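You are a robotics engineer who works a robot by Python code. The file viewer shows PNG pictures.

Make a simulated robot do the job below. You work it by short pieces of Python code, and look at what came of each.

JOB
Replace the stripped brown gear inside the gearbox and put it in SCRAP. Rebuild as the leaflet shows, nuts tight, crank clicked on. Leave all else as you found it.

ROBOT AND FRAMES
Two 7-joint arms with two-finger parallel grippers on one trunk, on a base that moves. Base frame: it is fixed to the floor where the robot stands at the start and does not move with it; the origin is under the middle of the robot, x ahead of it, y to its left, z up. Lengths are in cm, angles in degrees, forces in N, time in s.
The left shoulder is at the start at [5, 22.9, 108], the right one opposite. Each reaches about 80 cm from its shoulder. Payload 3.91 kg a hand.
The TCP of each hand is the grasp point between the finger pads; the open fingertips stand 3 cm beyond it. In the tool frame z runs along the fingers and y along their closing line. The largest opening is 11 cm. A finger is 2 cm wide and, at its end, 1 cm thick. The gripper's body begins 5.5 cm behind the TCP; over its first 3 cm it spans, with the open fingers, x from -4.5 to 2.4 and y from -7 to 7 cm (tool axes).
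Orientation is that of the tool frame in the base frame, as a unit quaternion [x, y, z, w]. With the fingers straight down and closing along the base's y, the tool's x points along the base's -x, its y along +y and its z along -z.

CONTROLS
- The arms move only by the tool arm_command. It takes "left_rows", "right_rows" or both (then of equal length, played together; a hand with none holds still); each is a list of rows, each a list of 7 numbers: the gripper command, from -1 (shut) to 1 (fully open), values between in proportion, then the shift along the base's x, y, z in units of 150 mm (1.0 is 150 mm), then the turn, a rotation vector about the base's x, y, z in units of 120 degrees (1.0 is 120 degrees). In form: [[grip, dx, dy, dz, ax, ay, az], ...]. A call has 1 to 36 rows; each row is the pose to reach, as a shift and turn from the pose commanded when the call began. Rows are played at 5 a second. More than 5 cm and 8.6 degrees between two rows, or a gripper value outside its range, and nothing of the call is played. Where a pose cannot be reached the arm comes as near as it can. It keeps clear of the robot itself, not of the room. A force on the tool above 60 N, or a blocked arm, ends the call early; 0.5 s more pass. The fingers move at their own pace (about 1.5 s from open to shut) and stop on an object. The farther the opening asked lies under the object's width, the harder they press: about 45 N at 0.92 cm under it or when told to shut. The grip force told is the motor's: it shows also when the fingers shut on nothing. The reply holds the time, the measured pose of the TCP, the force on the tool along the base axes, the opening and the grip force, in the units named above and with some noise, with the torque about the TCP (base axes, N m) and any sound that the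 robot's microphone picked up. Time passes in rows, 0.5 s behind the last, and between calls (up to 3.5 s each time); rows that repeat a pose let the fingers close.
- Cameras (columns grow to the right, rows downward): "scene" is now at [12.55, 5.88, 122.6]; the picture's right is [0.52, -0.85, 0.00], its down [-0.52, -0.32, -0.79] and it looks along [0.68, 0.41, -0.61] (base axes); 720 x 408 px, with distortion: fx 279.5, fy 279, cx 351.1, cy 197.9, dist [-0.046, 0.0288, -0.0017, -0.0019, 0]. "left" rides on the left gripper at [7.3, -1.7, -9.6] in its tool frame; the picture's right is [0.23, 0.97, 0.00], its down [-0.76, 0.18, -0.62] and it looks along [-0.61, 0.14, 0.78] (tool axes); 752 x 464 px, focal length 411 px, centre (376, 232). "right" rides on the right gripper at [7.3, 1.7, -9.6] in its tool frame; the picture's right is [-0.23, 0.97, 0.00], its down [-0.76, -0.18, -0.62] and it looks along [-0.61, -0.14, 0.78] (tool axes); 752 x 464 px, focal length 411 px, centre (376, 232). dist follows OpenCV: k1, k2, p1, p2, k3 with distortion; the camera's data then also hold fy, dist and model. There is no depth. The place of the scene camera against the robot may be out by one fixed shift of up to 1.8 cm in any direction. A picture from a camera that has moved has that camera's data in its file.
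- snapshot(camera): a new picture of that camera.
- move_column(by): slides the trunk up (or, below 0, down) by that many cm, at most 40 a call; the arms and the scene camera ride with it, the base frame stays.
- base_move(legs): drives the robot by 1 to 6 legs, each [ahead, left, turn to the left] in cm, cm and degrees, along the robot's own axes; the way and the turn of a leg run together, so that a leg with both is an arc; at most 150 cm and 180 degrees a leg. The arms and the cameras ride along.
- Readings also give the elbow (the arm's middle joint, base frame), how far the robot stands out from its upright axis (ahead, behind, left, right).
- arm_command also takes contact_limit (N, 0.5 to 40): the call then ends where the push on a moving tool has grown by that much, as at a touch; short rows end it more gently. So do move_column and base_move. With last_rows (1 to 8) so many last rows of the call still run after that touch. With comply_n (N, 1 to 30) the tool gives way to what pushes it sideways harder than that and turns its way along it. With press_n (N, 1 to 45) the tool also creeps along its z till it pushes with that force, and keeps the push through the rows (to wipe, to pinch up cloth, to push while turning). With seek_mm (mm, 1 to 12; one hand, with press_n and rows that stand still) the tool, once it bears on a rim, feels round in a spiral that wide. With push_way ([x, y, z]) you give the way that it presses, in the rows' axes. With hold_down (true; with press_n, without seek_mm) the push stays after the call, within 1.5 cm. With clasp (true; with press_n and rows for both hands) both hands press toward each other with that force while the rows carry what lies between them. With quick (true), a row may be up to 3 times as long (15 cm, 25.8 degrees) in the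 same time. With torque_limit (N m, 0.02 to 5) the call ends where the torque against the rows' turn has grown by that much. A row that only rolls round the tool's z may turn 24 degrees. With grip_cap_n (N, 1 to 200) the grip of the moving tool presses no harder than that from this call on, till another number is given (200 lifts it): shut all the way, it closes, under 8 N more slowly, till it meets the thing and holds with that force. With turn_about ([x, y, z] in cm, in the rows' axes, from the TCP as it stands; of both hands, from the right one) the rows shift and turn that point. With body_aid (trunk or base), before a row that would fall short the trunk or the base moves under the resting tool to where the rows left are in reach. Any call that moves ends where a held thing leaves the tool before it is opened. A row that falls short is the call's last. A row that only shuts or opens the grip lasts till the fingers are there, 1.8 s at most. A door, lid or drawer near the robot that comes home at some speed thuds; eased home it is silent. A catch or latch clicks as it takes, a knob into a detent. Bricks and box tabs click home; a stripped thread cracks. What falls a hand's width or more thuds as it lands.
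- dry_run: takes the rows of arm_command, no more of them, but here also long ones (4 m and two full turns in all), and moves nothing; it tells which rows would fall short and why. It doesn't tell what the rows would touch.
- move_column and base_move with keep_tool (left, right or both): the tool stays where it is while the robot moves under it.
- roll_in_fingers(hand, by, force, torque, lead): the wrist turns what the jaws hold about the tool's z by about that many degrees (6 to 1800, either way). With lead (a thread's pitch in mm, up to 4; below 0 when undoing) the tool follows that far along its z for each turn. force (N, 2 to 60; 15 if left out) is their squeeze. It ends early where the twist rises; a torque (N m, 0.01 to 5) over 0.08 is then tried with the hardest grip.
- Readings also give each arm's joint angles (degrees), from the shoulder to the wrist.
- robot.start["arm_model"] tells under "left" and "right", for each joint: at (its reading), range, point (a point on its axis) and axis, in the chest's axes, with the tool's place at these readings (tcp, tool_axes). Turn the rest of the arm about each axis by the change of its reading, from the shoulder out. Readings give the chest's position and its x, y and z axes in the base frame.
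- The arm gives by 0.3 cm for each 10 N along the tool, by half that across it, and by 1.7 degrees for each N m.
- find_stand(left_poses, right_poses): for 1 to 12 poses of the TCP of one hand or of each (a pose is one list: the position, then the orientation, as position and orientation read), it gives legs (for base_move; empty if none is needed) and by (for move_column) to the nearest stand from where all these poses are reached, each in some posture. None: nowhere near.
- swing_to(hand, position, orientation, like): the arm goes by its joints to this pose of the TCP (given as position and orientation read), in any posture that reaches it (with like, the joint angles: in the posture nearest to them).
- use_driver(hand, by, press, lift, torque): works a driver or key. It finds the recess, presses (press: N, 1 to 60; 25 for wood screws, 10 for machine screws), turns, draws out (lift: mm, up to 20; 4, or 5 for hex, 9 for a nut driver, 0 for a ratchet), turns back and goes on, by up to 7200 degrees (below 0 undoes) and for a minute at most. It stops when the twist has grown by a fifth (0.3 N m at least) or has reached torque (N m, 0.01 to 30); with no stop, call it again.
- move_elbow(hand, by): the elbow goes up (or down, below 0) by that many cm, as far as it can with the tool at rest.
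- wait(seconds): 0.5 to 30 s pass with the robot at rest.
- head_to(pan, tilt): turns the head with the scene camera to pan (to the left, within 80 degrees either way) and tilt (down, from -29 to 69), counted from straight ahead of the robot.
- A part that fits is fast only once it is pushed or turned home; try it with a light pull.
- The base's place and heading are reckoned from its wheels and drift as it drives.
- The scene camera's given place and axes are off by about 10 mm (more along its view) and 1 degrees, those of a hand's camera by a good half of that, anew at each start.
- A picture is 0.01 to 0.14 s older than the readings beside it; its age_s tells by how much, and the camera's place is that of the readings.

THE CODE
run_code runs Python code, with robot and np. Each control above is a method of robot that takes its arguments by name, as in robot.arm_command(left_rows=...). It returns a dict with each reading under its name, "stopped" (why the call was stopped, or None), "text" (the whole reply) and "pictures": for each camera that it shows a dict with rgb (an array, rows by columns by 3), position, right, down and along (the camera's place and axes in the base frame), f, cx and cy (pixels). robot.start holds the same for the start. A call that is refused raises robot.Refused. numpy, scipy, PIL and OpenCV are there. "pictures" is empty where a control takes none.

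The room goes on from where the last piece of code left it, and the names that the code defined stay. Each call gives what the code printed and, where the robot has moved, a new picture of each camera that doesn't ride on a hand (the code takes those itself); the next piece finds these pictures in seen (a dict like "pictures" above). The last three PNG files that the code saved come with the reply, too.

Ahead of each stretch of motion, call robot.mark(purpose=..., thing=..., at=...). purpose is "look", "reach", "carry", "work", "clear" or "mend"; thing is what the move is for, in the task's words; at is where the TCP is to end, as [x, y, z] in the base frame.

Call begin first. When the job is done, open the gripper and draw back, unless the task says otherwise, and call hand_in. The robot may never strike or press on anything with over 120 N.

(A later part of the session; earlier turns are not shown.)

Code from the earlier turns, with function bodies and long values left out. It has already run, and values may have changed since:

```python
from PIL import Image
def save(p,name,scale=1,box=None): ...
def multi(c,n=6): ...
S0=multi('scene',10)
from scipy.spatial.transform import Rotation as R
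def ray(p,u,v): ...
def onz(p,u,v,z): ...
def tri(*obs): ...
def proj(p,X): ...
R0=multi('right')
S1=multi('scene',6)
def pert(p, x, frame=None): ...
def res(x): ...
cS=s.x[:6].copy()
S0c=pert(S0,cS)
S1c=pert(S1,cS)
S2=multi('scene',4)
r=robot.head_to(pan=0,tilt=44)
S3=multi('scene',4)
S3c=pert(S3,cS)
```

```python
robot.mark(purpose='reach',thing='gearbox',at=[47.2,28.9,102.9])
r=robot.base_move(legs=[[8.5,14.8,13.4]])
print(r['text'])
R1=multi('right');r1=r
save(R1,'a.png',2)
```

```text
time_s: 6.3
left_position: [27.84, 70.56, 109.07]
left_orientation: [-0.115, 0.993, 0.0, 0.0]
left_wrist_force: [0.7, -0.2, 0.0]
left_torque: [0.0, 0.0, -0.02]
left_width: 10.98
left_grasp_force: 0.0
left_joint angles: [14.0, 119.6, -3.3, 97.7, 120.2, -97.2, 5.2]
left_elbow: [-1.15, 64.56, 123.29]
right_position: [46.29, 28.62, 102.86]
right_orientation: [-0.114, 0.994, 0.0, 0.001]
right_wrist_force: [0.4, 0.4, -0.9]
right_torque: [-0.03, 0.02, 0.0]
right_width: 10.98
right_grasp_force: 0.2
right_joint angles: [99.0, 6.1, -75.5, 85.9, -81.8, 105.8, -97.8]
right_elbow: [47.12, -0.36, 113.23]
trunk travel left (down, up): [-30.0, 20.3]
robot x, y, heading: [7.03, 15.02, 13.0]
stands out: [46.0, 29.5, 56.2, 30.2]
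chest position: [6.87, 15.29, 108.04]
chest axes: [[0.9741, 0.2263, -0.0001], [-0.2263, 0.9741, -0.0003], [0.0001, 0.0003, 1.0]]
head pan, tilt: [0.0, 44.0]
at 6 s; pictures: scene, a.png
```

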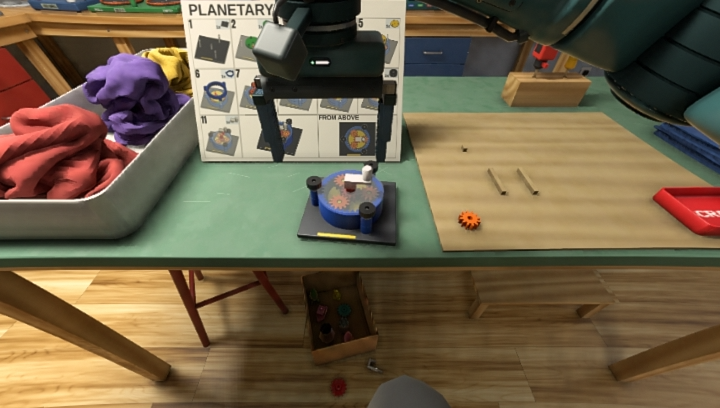

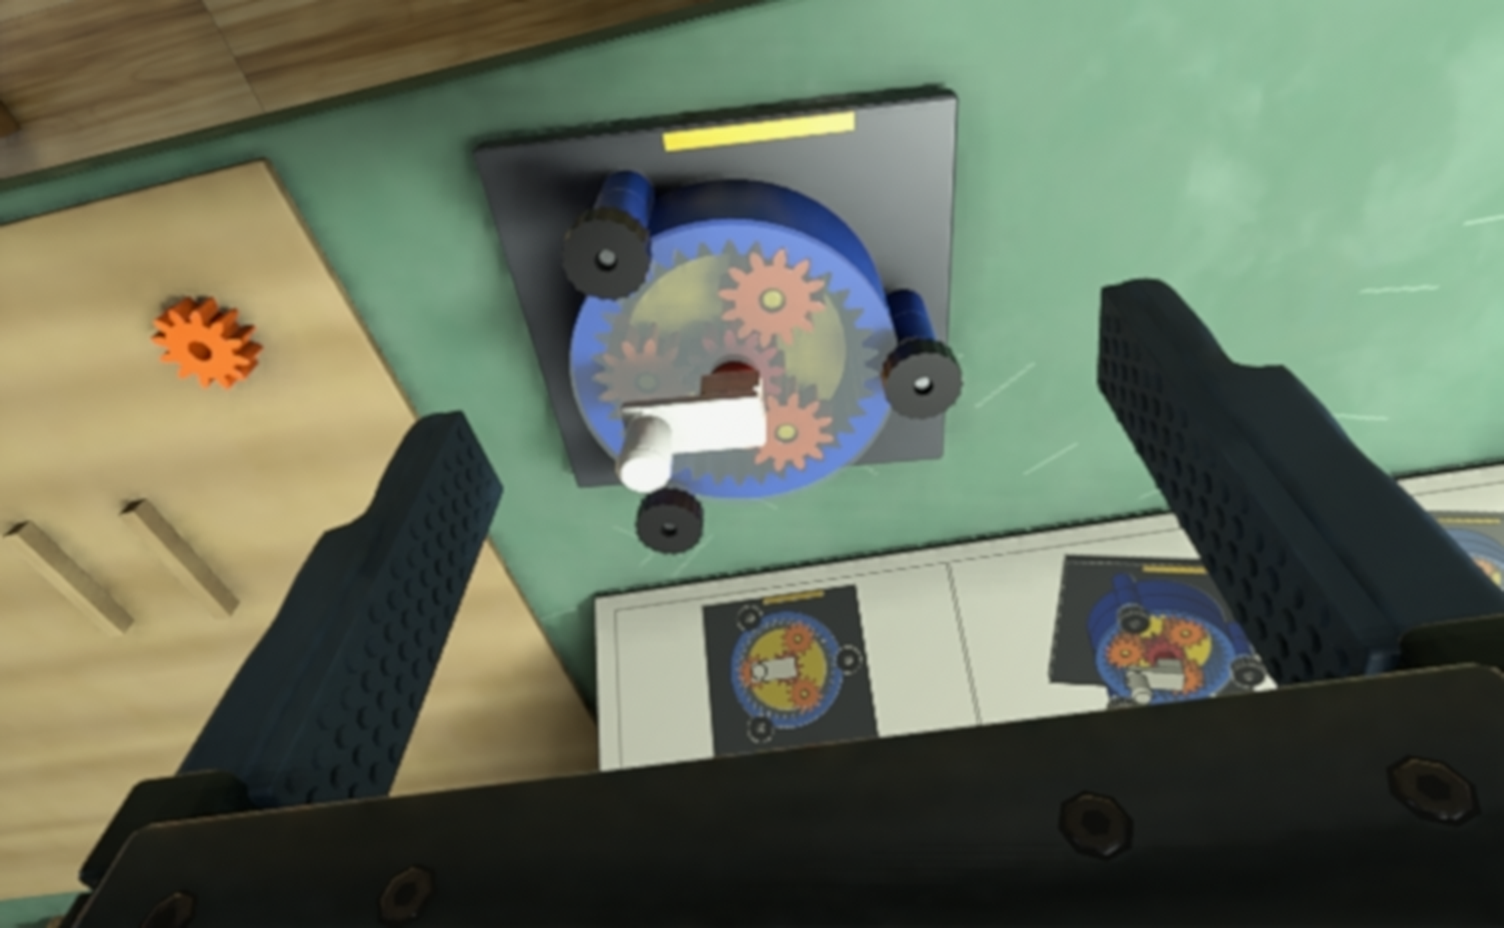

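```python
def grid(p,name,box,scale,step=10,gamma=1.0,pts=None,rot=False):
    from PIL import ImageDraw
    a=p['rgb']
    if gamma!=1: a=(255*(a/255.)**gamma).astype(np.uint8)
    im=Image.fromarray(a).crop(box); im=im.resize((im.width*scale,im.height*scale),Image.BICUBIC)
    d=ImageDraw.Draw(im)
    if step:
        for u in range((box[0]//step+1)*step,box[2],step):
            x=(u-box[0]+.5)*scale; d.line([(x,0),(x,8)],fill=(255,255,0)); d.text((x-8,9),str(u),fill=(255,255,0))
        for v in range((box[1]//step+1)*step,box[3],step):
            y=(v-box[1]+.5)*scale; d.line([(0,y),(8,y)],fill=(255,255,0)); d.text((10,y-5),str(v),fill=(255,255,0))
    if pts is not None:
        for u,v in pts:
            x=(u-box[0]+.5)*scale;y=(v-box[1]+.5)*scale; d.ellipse([x-1.2,y-1.2,x+1.2,y+1.2],fill=(0,255,0))
    if rot: im=im.rotate(180)
    im.save(name)
R1=multi('right',12);S4=multi('scene',12)
grid(R1,'a.png',(270,70,490,290),6,gamma=.8)
grid(S4,'b.png',(290,150,410,250),10,gamma=.7)
grid(R1,'c.png',(340,265,660,385),5,0,rot=True)
```

```text
at 6 s; pictures: a.png, b.png, c.png
```

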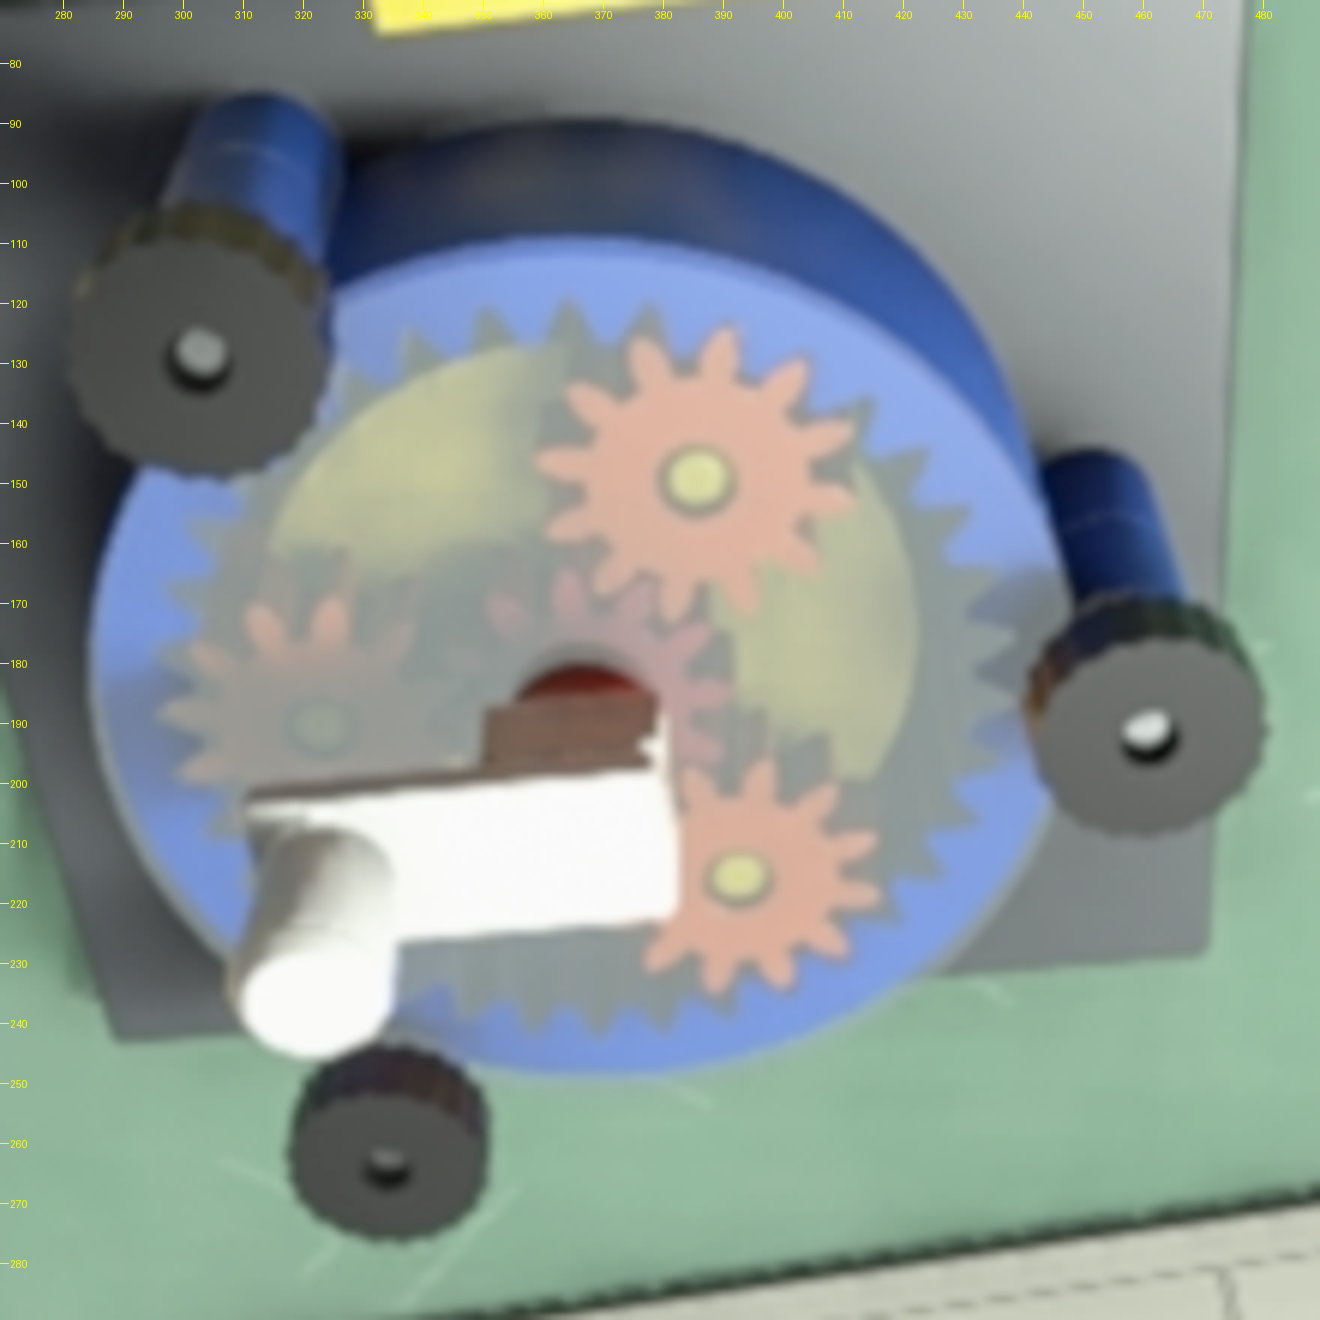

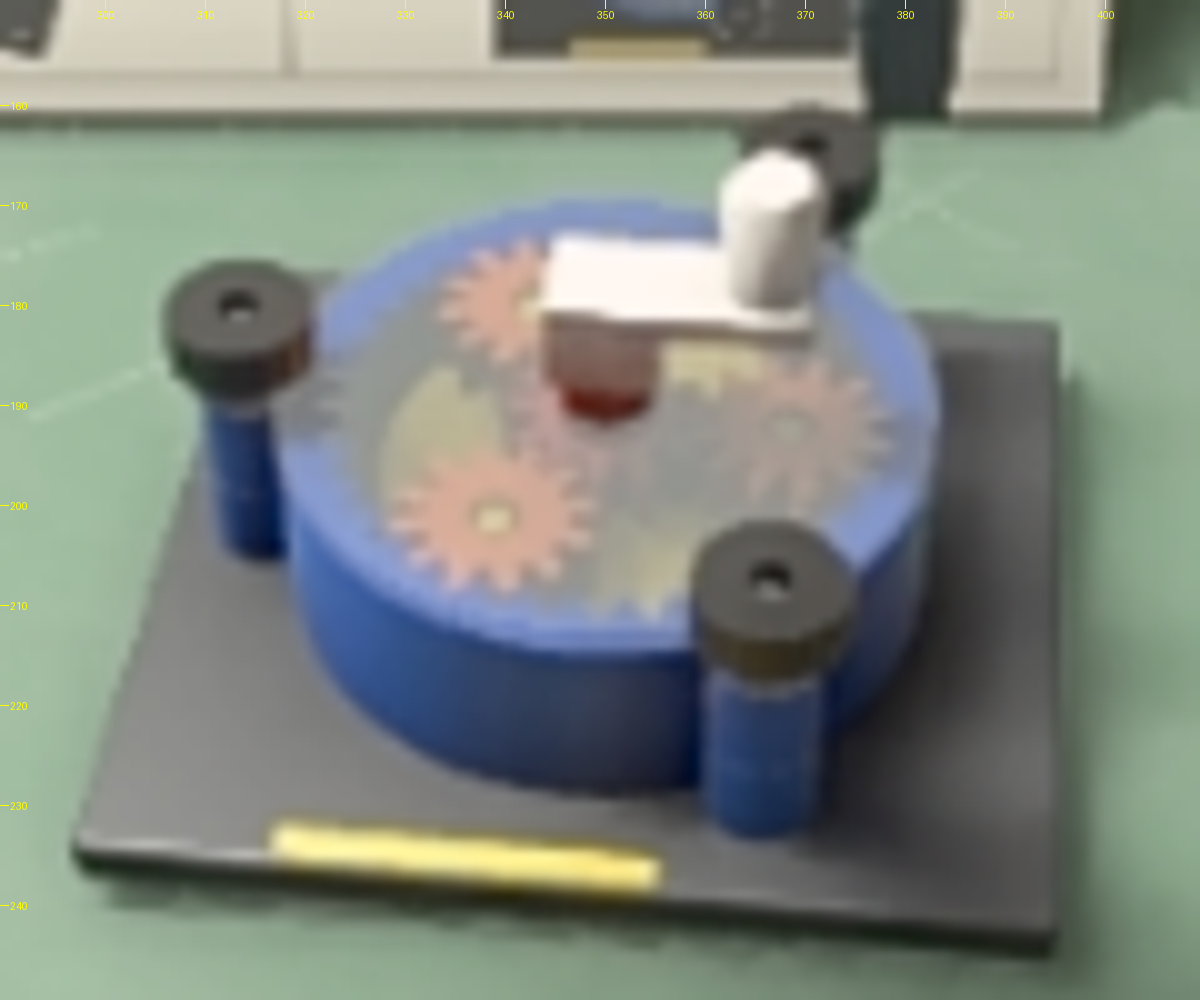

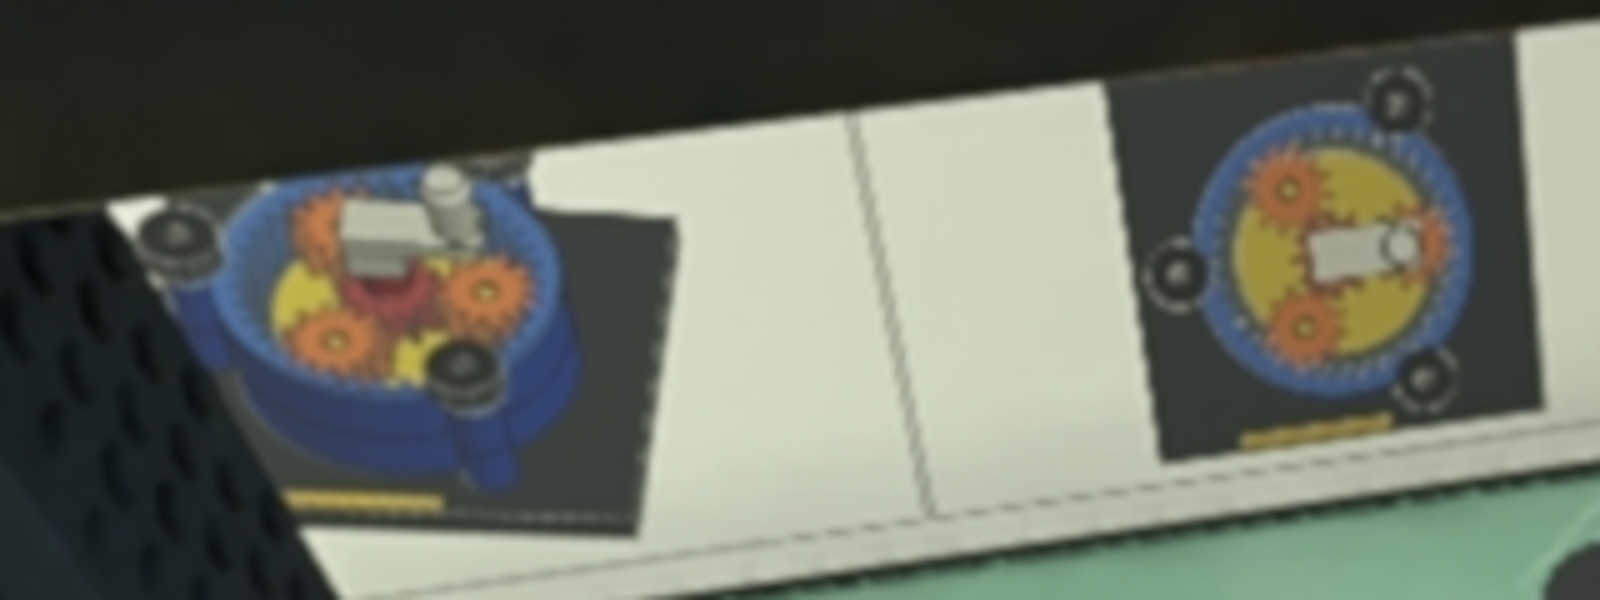

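```python
def unit(v): v=np.array(v,float); return v/np.linalg.norm(v)
# nominal hand-eye from start data
def tool_of(r,h='right'): return np.array(r[h+'_position'],float),R.from_quat(r[h+'_orientation']).as_matrix()
t,Rt=tool_of(r1)
M=np.stack([R1['right'],R1['down'],R1['along']],1)
print((Rt.T@(R1['position']-t)).round(3)); print((Rt.T@M).T.round(4))
t0,Rt0=tool_of(robot.start);M0=np.stack([R0['right'],R0['down'],R0['along']],1)
print((Rt0.T@(R0['position']-t0)).round(3)); print((Rt0.T@M0).T.round(4))
for i in range(4):
    q=robot.snapshot(camera='right'); p=q['pictures']['right']; print(q.keys(),p['position'],p['along'],p['right'])
pts=proj(R1,[t+Rt@np.array([x,y,3]) for x in(1,-1) for y in(5.49,-5.49,6.49,-6.49)])
print(pts)
grid(R1,'a.png',(530,125,650,245),9,gamma=.55,pts=pts)
grid(R1,'b.png',(150,190,270,310),9,gamma=.55,pts=pts)
```

```text
[ 7.142  1.611 -9.545]
[[-2.276e-01  9.738e-01  7.000e-04]
 [-7.629e-01 -1.778e-01 -6.214e-01]
 [-6.050e-01 -1.419e-01  7.833e-01]]
[ 7.28   1.661 -9.563]
[[-0.2283  0.9736 -0.0022]
 [-0.7617 -0.18   -0.6224]
 [-0.6063 -0.1404  0.7828]]
dict_keys(['stopped', 'text', 'taken', 'pictures']) [ 38.95  28.57 112.39] [ 0.623  -0.0011 -0.7821] [ 1.2e-03  1.0e+00 -5.0e-04]
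dict_keys(['stopped', 'text', 'taken', 'pictures']) [ 38.95  28.57 112.39] [ 0.623  -0.0011 -0.7821] [ 1.2e-03  1.0e+00 -5.0e-04]
dict_keys(['stopped', 'text', 'taken', 'pictures']) [ 38.95  28.57 112.39] [ 0.623  -0.0011 -0.7821] [ 1.2e-03  1.0e+00 -5.0e-04]
dict_keys(['stopped', 'text', 'taken', 'pictures']) [ 38.95  28.57 112.39] [ 0.623  -0.0011 -0.7821] [ 1.2e-03  1.0e+00 -5.0e-04]
[[539.84149866 111.90646965]
 [220.57570272 179.85793097]
 [572.76628303 104.89886896]
 [194.86393017 185.33033841]
 [539.04036596 166.25146581]
 [244.3660656  223.61183707]
 [569.12347324 160.39558289]
 [220.39840157 228.27730707]]
at 6 s; pictures: a.png, b.png
```

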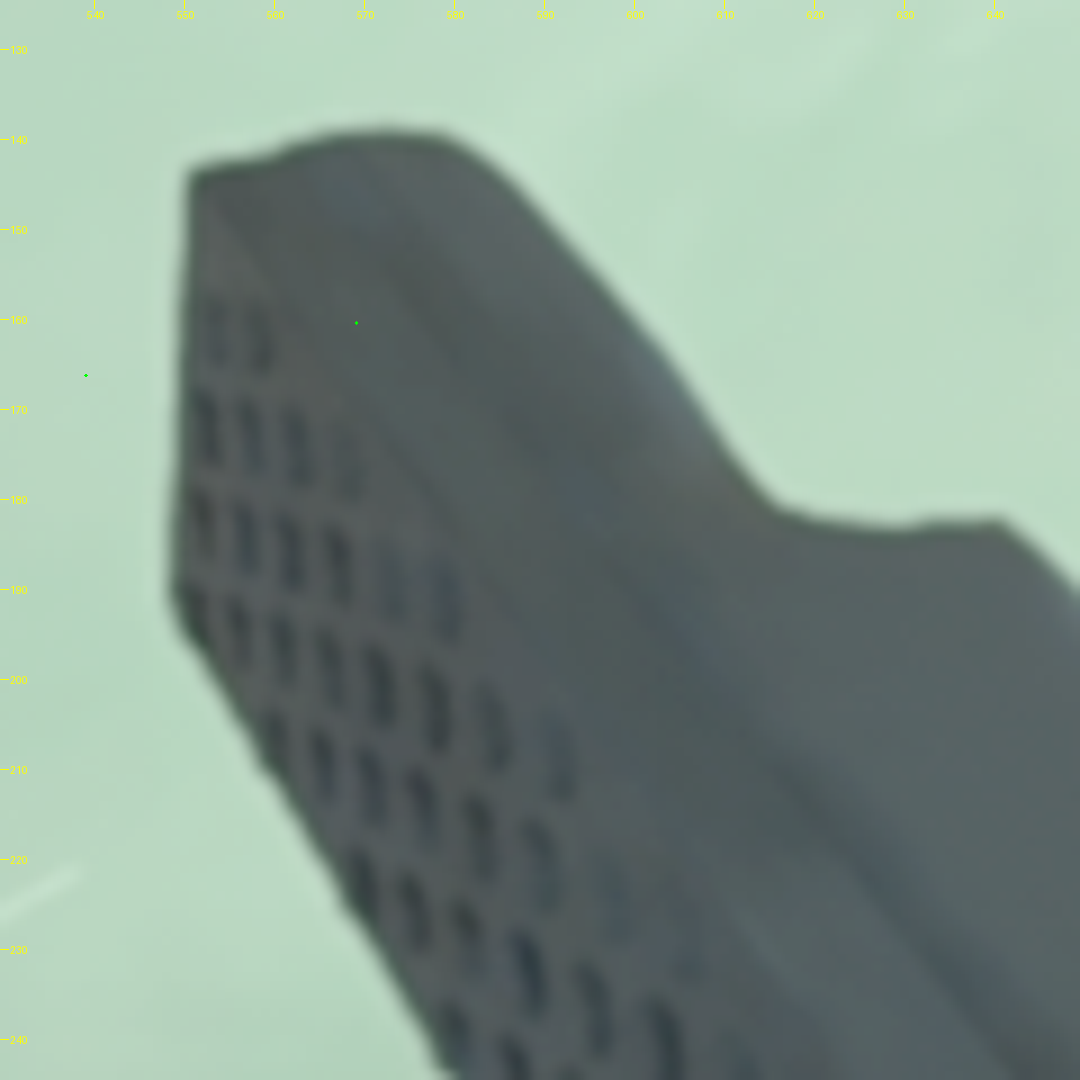

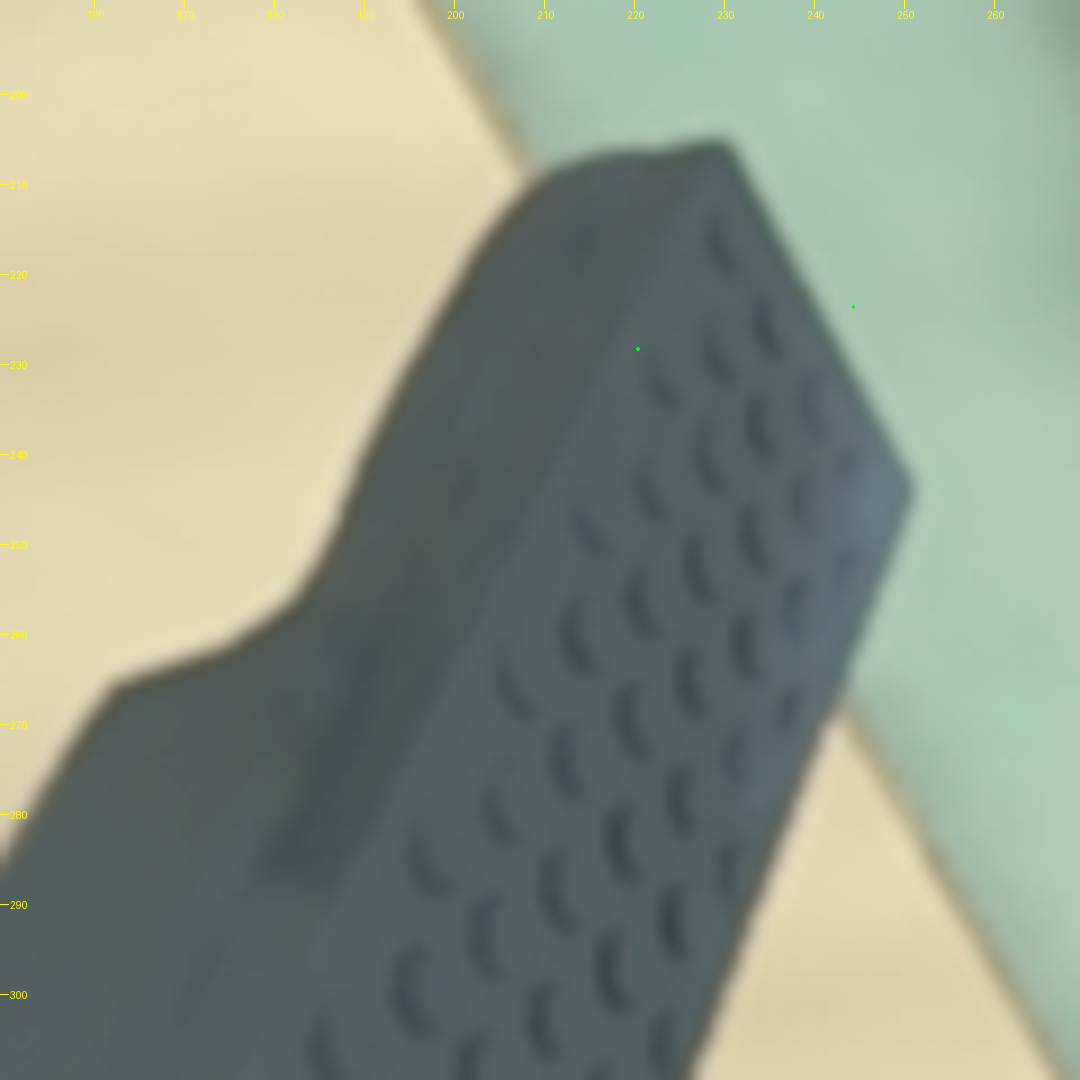

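```python
from scipy.spatial.transform import Slerp
import pickle,time
RD=R.from_quat([0,1,0,0])
def rot(yaw): return R.from_euler('z',yaw,degrees=True)*RD
def yaw_of(Rm):
    y=Rm[:,1]; return np.degrees(np.arctan2(-y[0],y[1]))
def gcmd(w): return float(np.clip(w/11*2-1,-1,1))
last=r1
GR={'right':1.0,'left':1.0}
def pose(h='right',r=None):
    r=r or last
    return np.array(r[h+'_position'],float),R.from_quat(r[h+'_orientation'])
def show(r,h='right'):
    p,Rr=pose(h,r);m=Rr.as_matrix()
    known=set(robot.start.keys())
    print('t',r.get('time_s'),'pos',p,'yaw %.1f'%yaw_of(m),'z-axis',m[:2,2].round(3),'F',r[h+'_wrist_force'],'T',r[h+'_torque'],'w',r[h+'_width'],'g',r[h+'_grasp_force'],'j7',r[h+'_joint angles'][6],'stop',r['stopped'],{k:v for k,v in r.items() if k not in known})
def mkrows(wps,h='right',v=3.0,w=7.5,hold=0,ease=True,base=None):
    """wps: list of (pos, yaw or Rotation, width or None). v cm/row, w deg/row"""
    p0,R0_=base or pose(h)
    P=[p0];Q=[np.zeros(3)];G=[GR[h]];prev=R0_;cum=[R.identity()]
    T=[0]
    for wp in wps:
        p=np.array(wp[0],float);Rr=wp[1] if isinstance(wp[1],R) else rot(wp[1])
        g=G[-1] if len(wp)<3 or wp[2] is None else gcmd(wp[2])
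        vv=wp[3] if len(wp)>3 else v
        ang=np.degrees((Rr*prev.inv()).magnitude())
        T.append(T[-1]+max(np.linalg.norm(p-P[-1])/vv,ang/w,1e-3));P.append(p);G.append(g);cum.append(Rr*R0_.inv());prev=Rr
    T=np.array(T);P=np.array(P);sl=Slerp(T,R.concatenate(cum))
    if ease:
        e=min(2.0,T[-1]); n=int(np.ceil(T[-1]+e)); tt=np.linspace(0,T[-1]+e,n+1)[1:]
        Tt=T[-1]+e
        ts=np.where(tt<e,tt**2/(2*e),np.where(tt>Tt-e,T[-1]-(Tt-tt)**2/(2*e),tt-e/2))
    else:
        n=int(np.ceil(T[-1]-1e-6)); ts=np.linspace(0,T[-1],n+1)[1:]
    ts=np.clip(ts,0,T[-1]);rows=[]
    for t in ts:
        p=np.array([np.interp(t,T,P[:,i]) for i in range(3)])
        rows.append([float(np.interp(t,T,G))]+list((p-p0)/15)+list(np.degrees(sl(t).as_rotvec())/120))
    rows+= [rows[-1]]*hold
    return [[float(x) for x in r_] for r_ in rows]
def act(rows,h='right',quiet=False,**k):
    global last
    r=robot.arm_command(**{h+'_rows':rows},**k); last=r; GR[h]=rows[-1][0]
    if not quiet: show(r,h)
    return r
def go(wps,h='right',v=3.0,w=7.5,hold=0,ease=True,**k):
    return act(mkrows(wps,h,v,w,hold,ease),h,**k)
V={}
def view(name,c='right'):
    p=dict(robot.snapshot(camera=c)['pictures'][c]); p['r']={k:v for k,v in last.items() if k!='pictures'}; V[name]=p; return p
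R1['r']=r1;V['R1']=R1
print(robot.dry_run(right_rows=mkrows([([53.8,27.8,100],-83.3),([53.8,27.8,89],-83.3)]))['text'])
robot.mark(purpose='reach',thing='crank',at=[53.8,27.8,94.3])
go([([50.5,29,102],-35,7.5)],hold=1)
p=view('R2');save(p,'a.png',2)
```

```text
every row is in reach
t 8.9 pos [ 50.47  29.06 101.98] yaw -35.3 z-axis [ 0.001 -0.004] F [0.3, 0.1, 0.0] T [0.03, 0.03, 0.03] w 7.46 g 0.0 j7 -58.4 stop None {"right joints allow a turn about the tool's z of": [260.0, -110.0]}
at 9 s; pictures: scene, a.png
```

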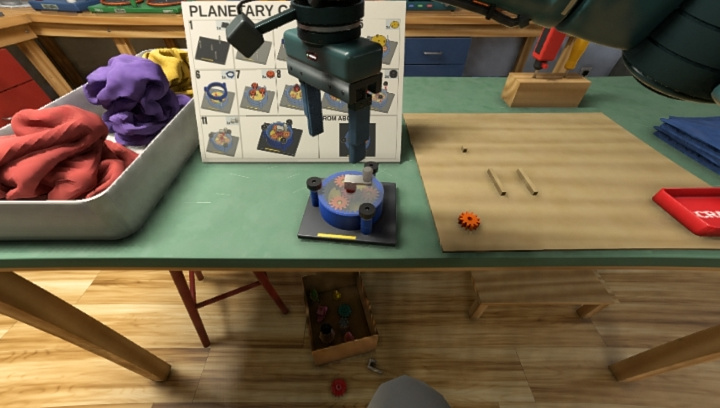

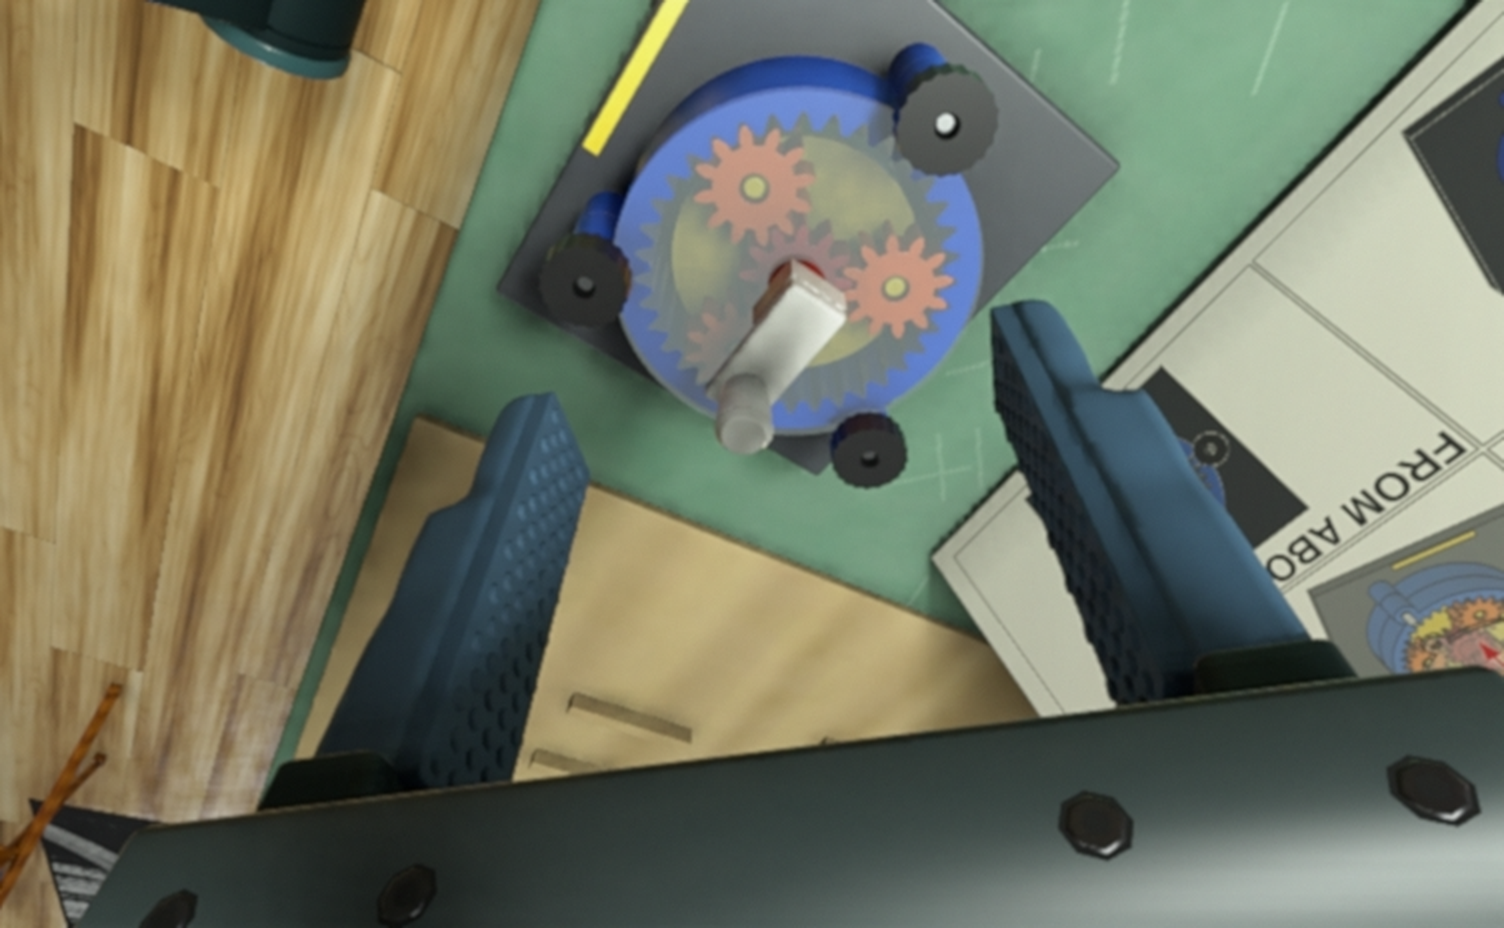

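```python
go([([53.8,27.8,99],-83.3,4.0)],hold=1)
p=view('R3');save(p,'a.png',2)
for n in ('R2','R3'):
    p=V[n];t,Rt=tool_of(p['r']);M=np.stack([p['right'],p['down'],p['along']],1)
    print((Rt.T@(p['position']-t)).round(3),(Rt.T@M).T.round(4).tolist(),p['r']['chest position'],p['r']['robot x, y, heading'])
```

```text
t 11.6 pos [53.82 27.63 99.07] yaw -83.1 z-axis [0.005 0.006] F [0.4, -0.1, -0.1] T [0.02, 0.04, -0.01] w 3.94 g 0.0 j7 -16.5 stop None {"right joints allow a turn about the tool's z of": [190.0, -150.0]}
[ 7.223  1.686 -9.588] [[-0.2272, 0.9738, -0.0014], [-0.7633, -0.1791, -0.6207], [-0.6047, -0.1399, 0.7841]] [6.76, 15.23, 108.06] [7.04, 15.05, 13.0]
[ 7.372  1.739 -9.591] [[-0.2239, 0.9747, 0.001], [-0.7628, -0.1746, -0.6226], [-0.6066, -0.1402, 0.7827]] [6.71, 15.31, 108.11] [7.04, 15.05, 13.0]
at 12 s; pictures: scene, a.png
```

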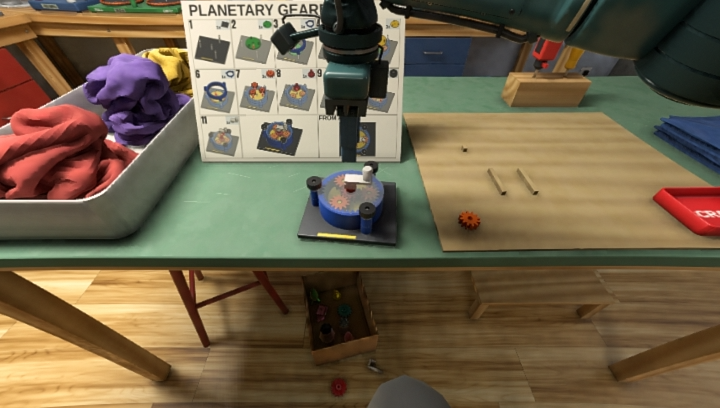

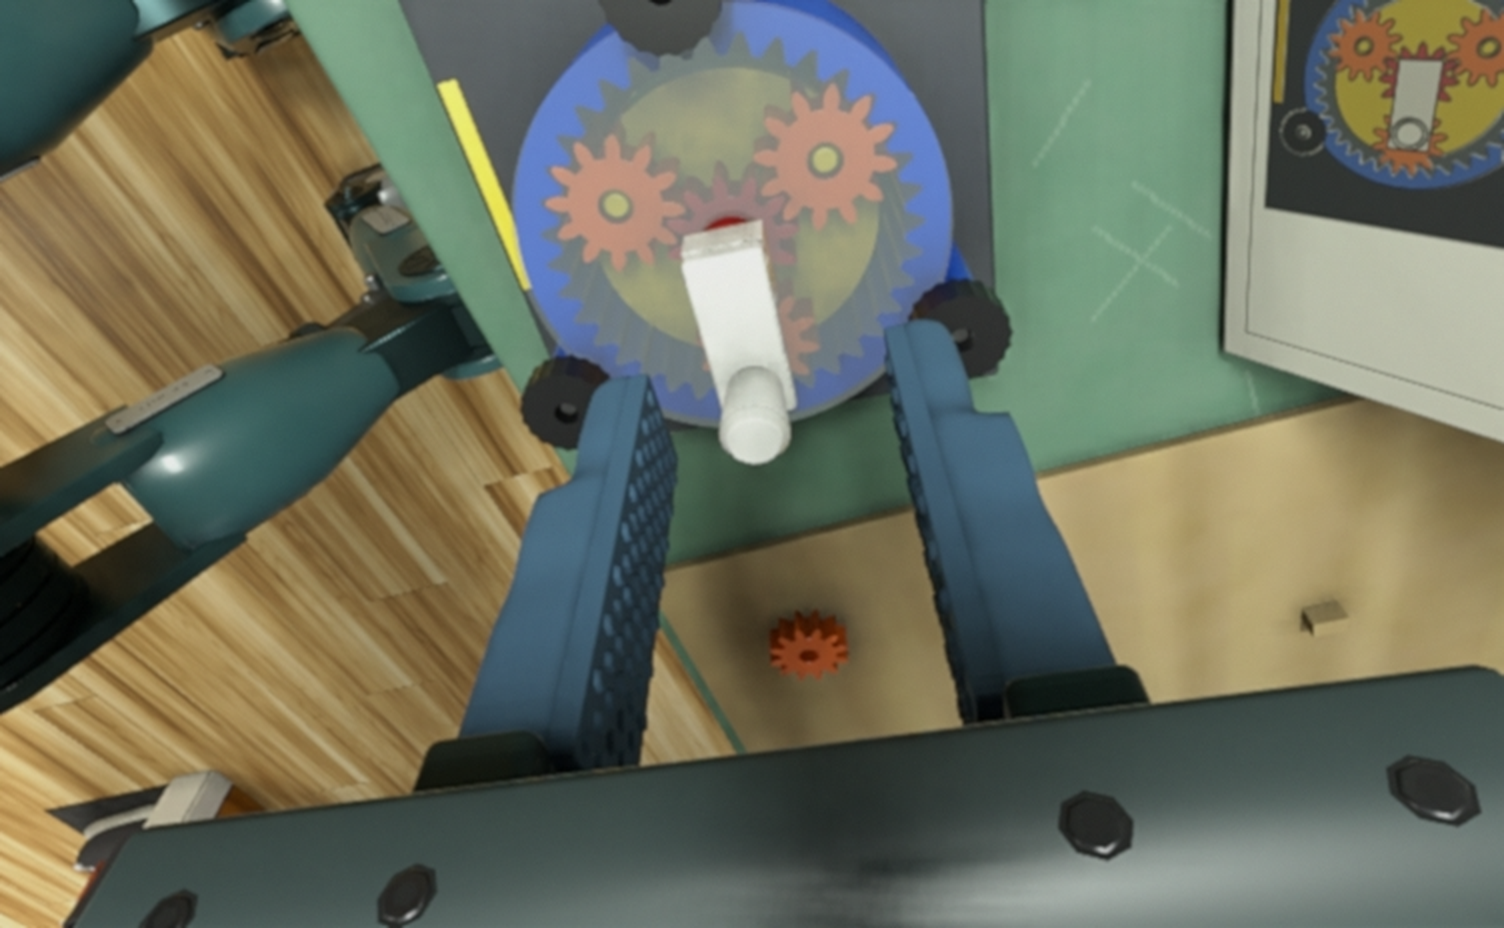

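```python
grid(V['R2'],'a.png',(240,10,570,290),4,gamma=.8)
grid(V['R3'],'b.png',(210,0,520,240),5,gamma=.8)
grid(V['R1'],'c.png',(220,30,540,310),4,gamma=.8)
```

```text
at 12 s; pictures: a.png, b.png, c.png
```

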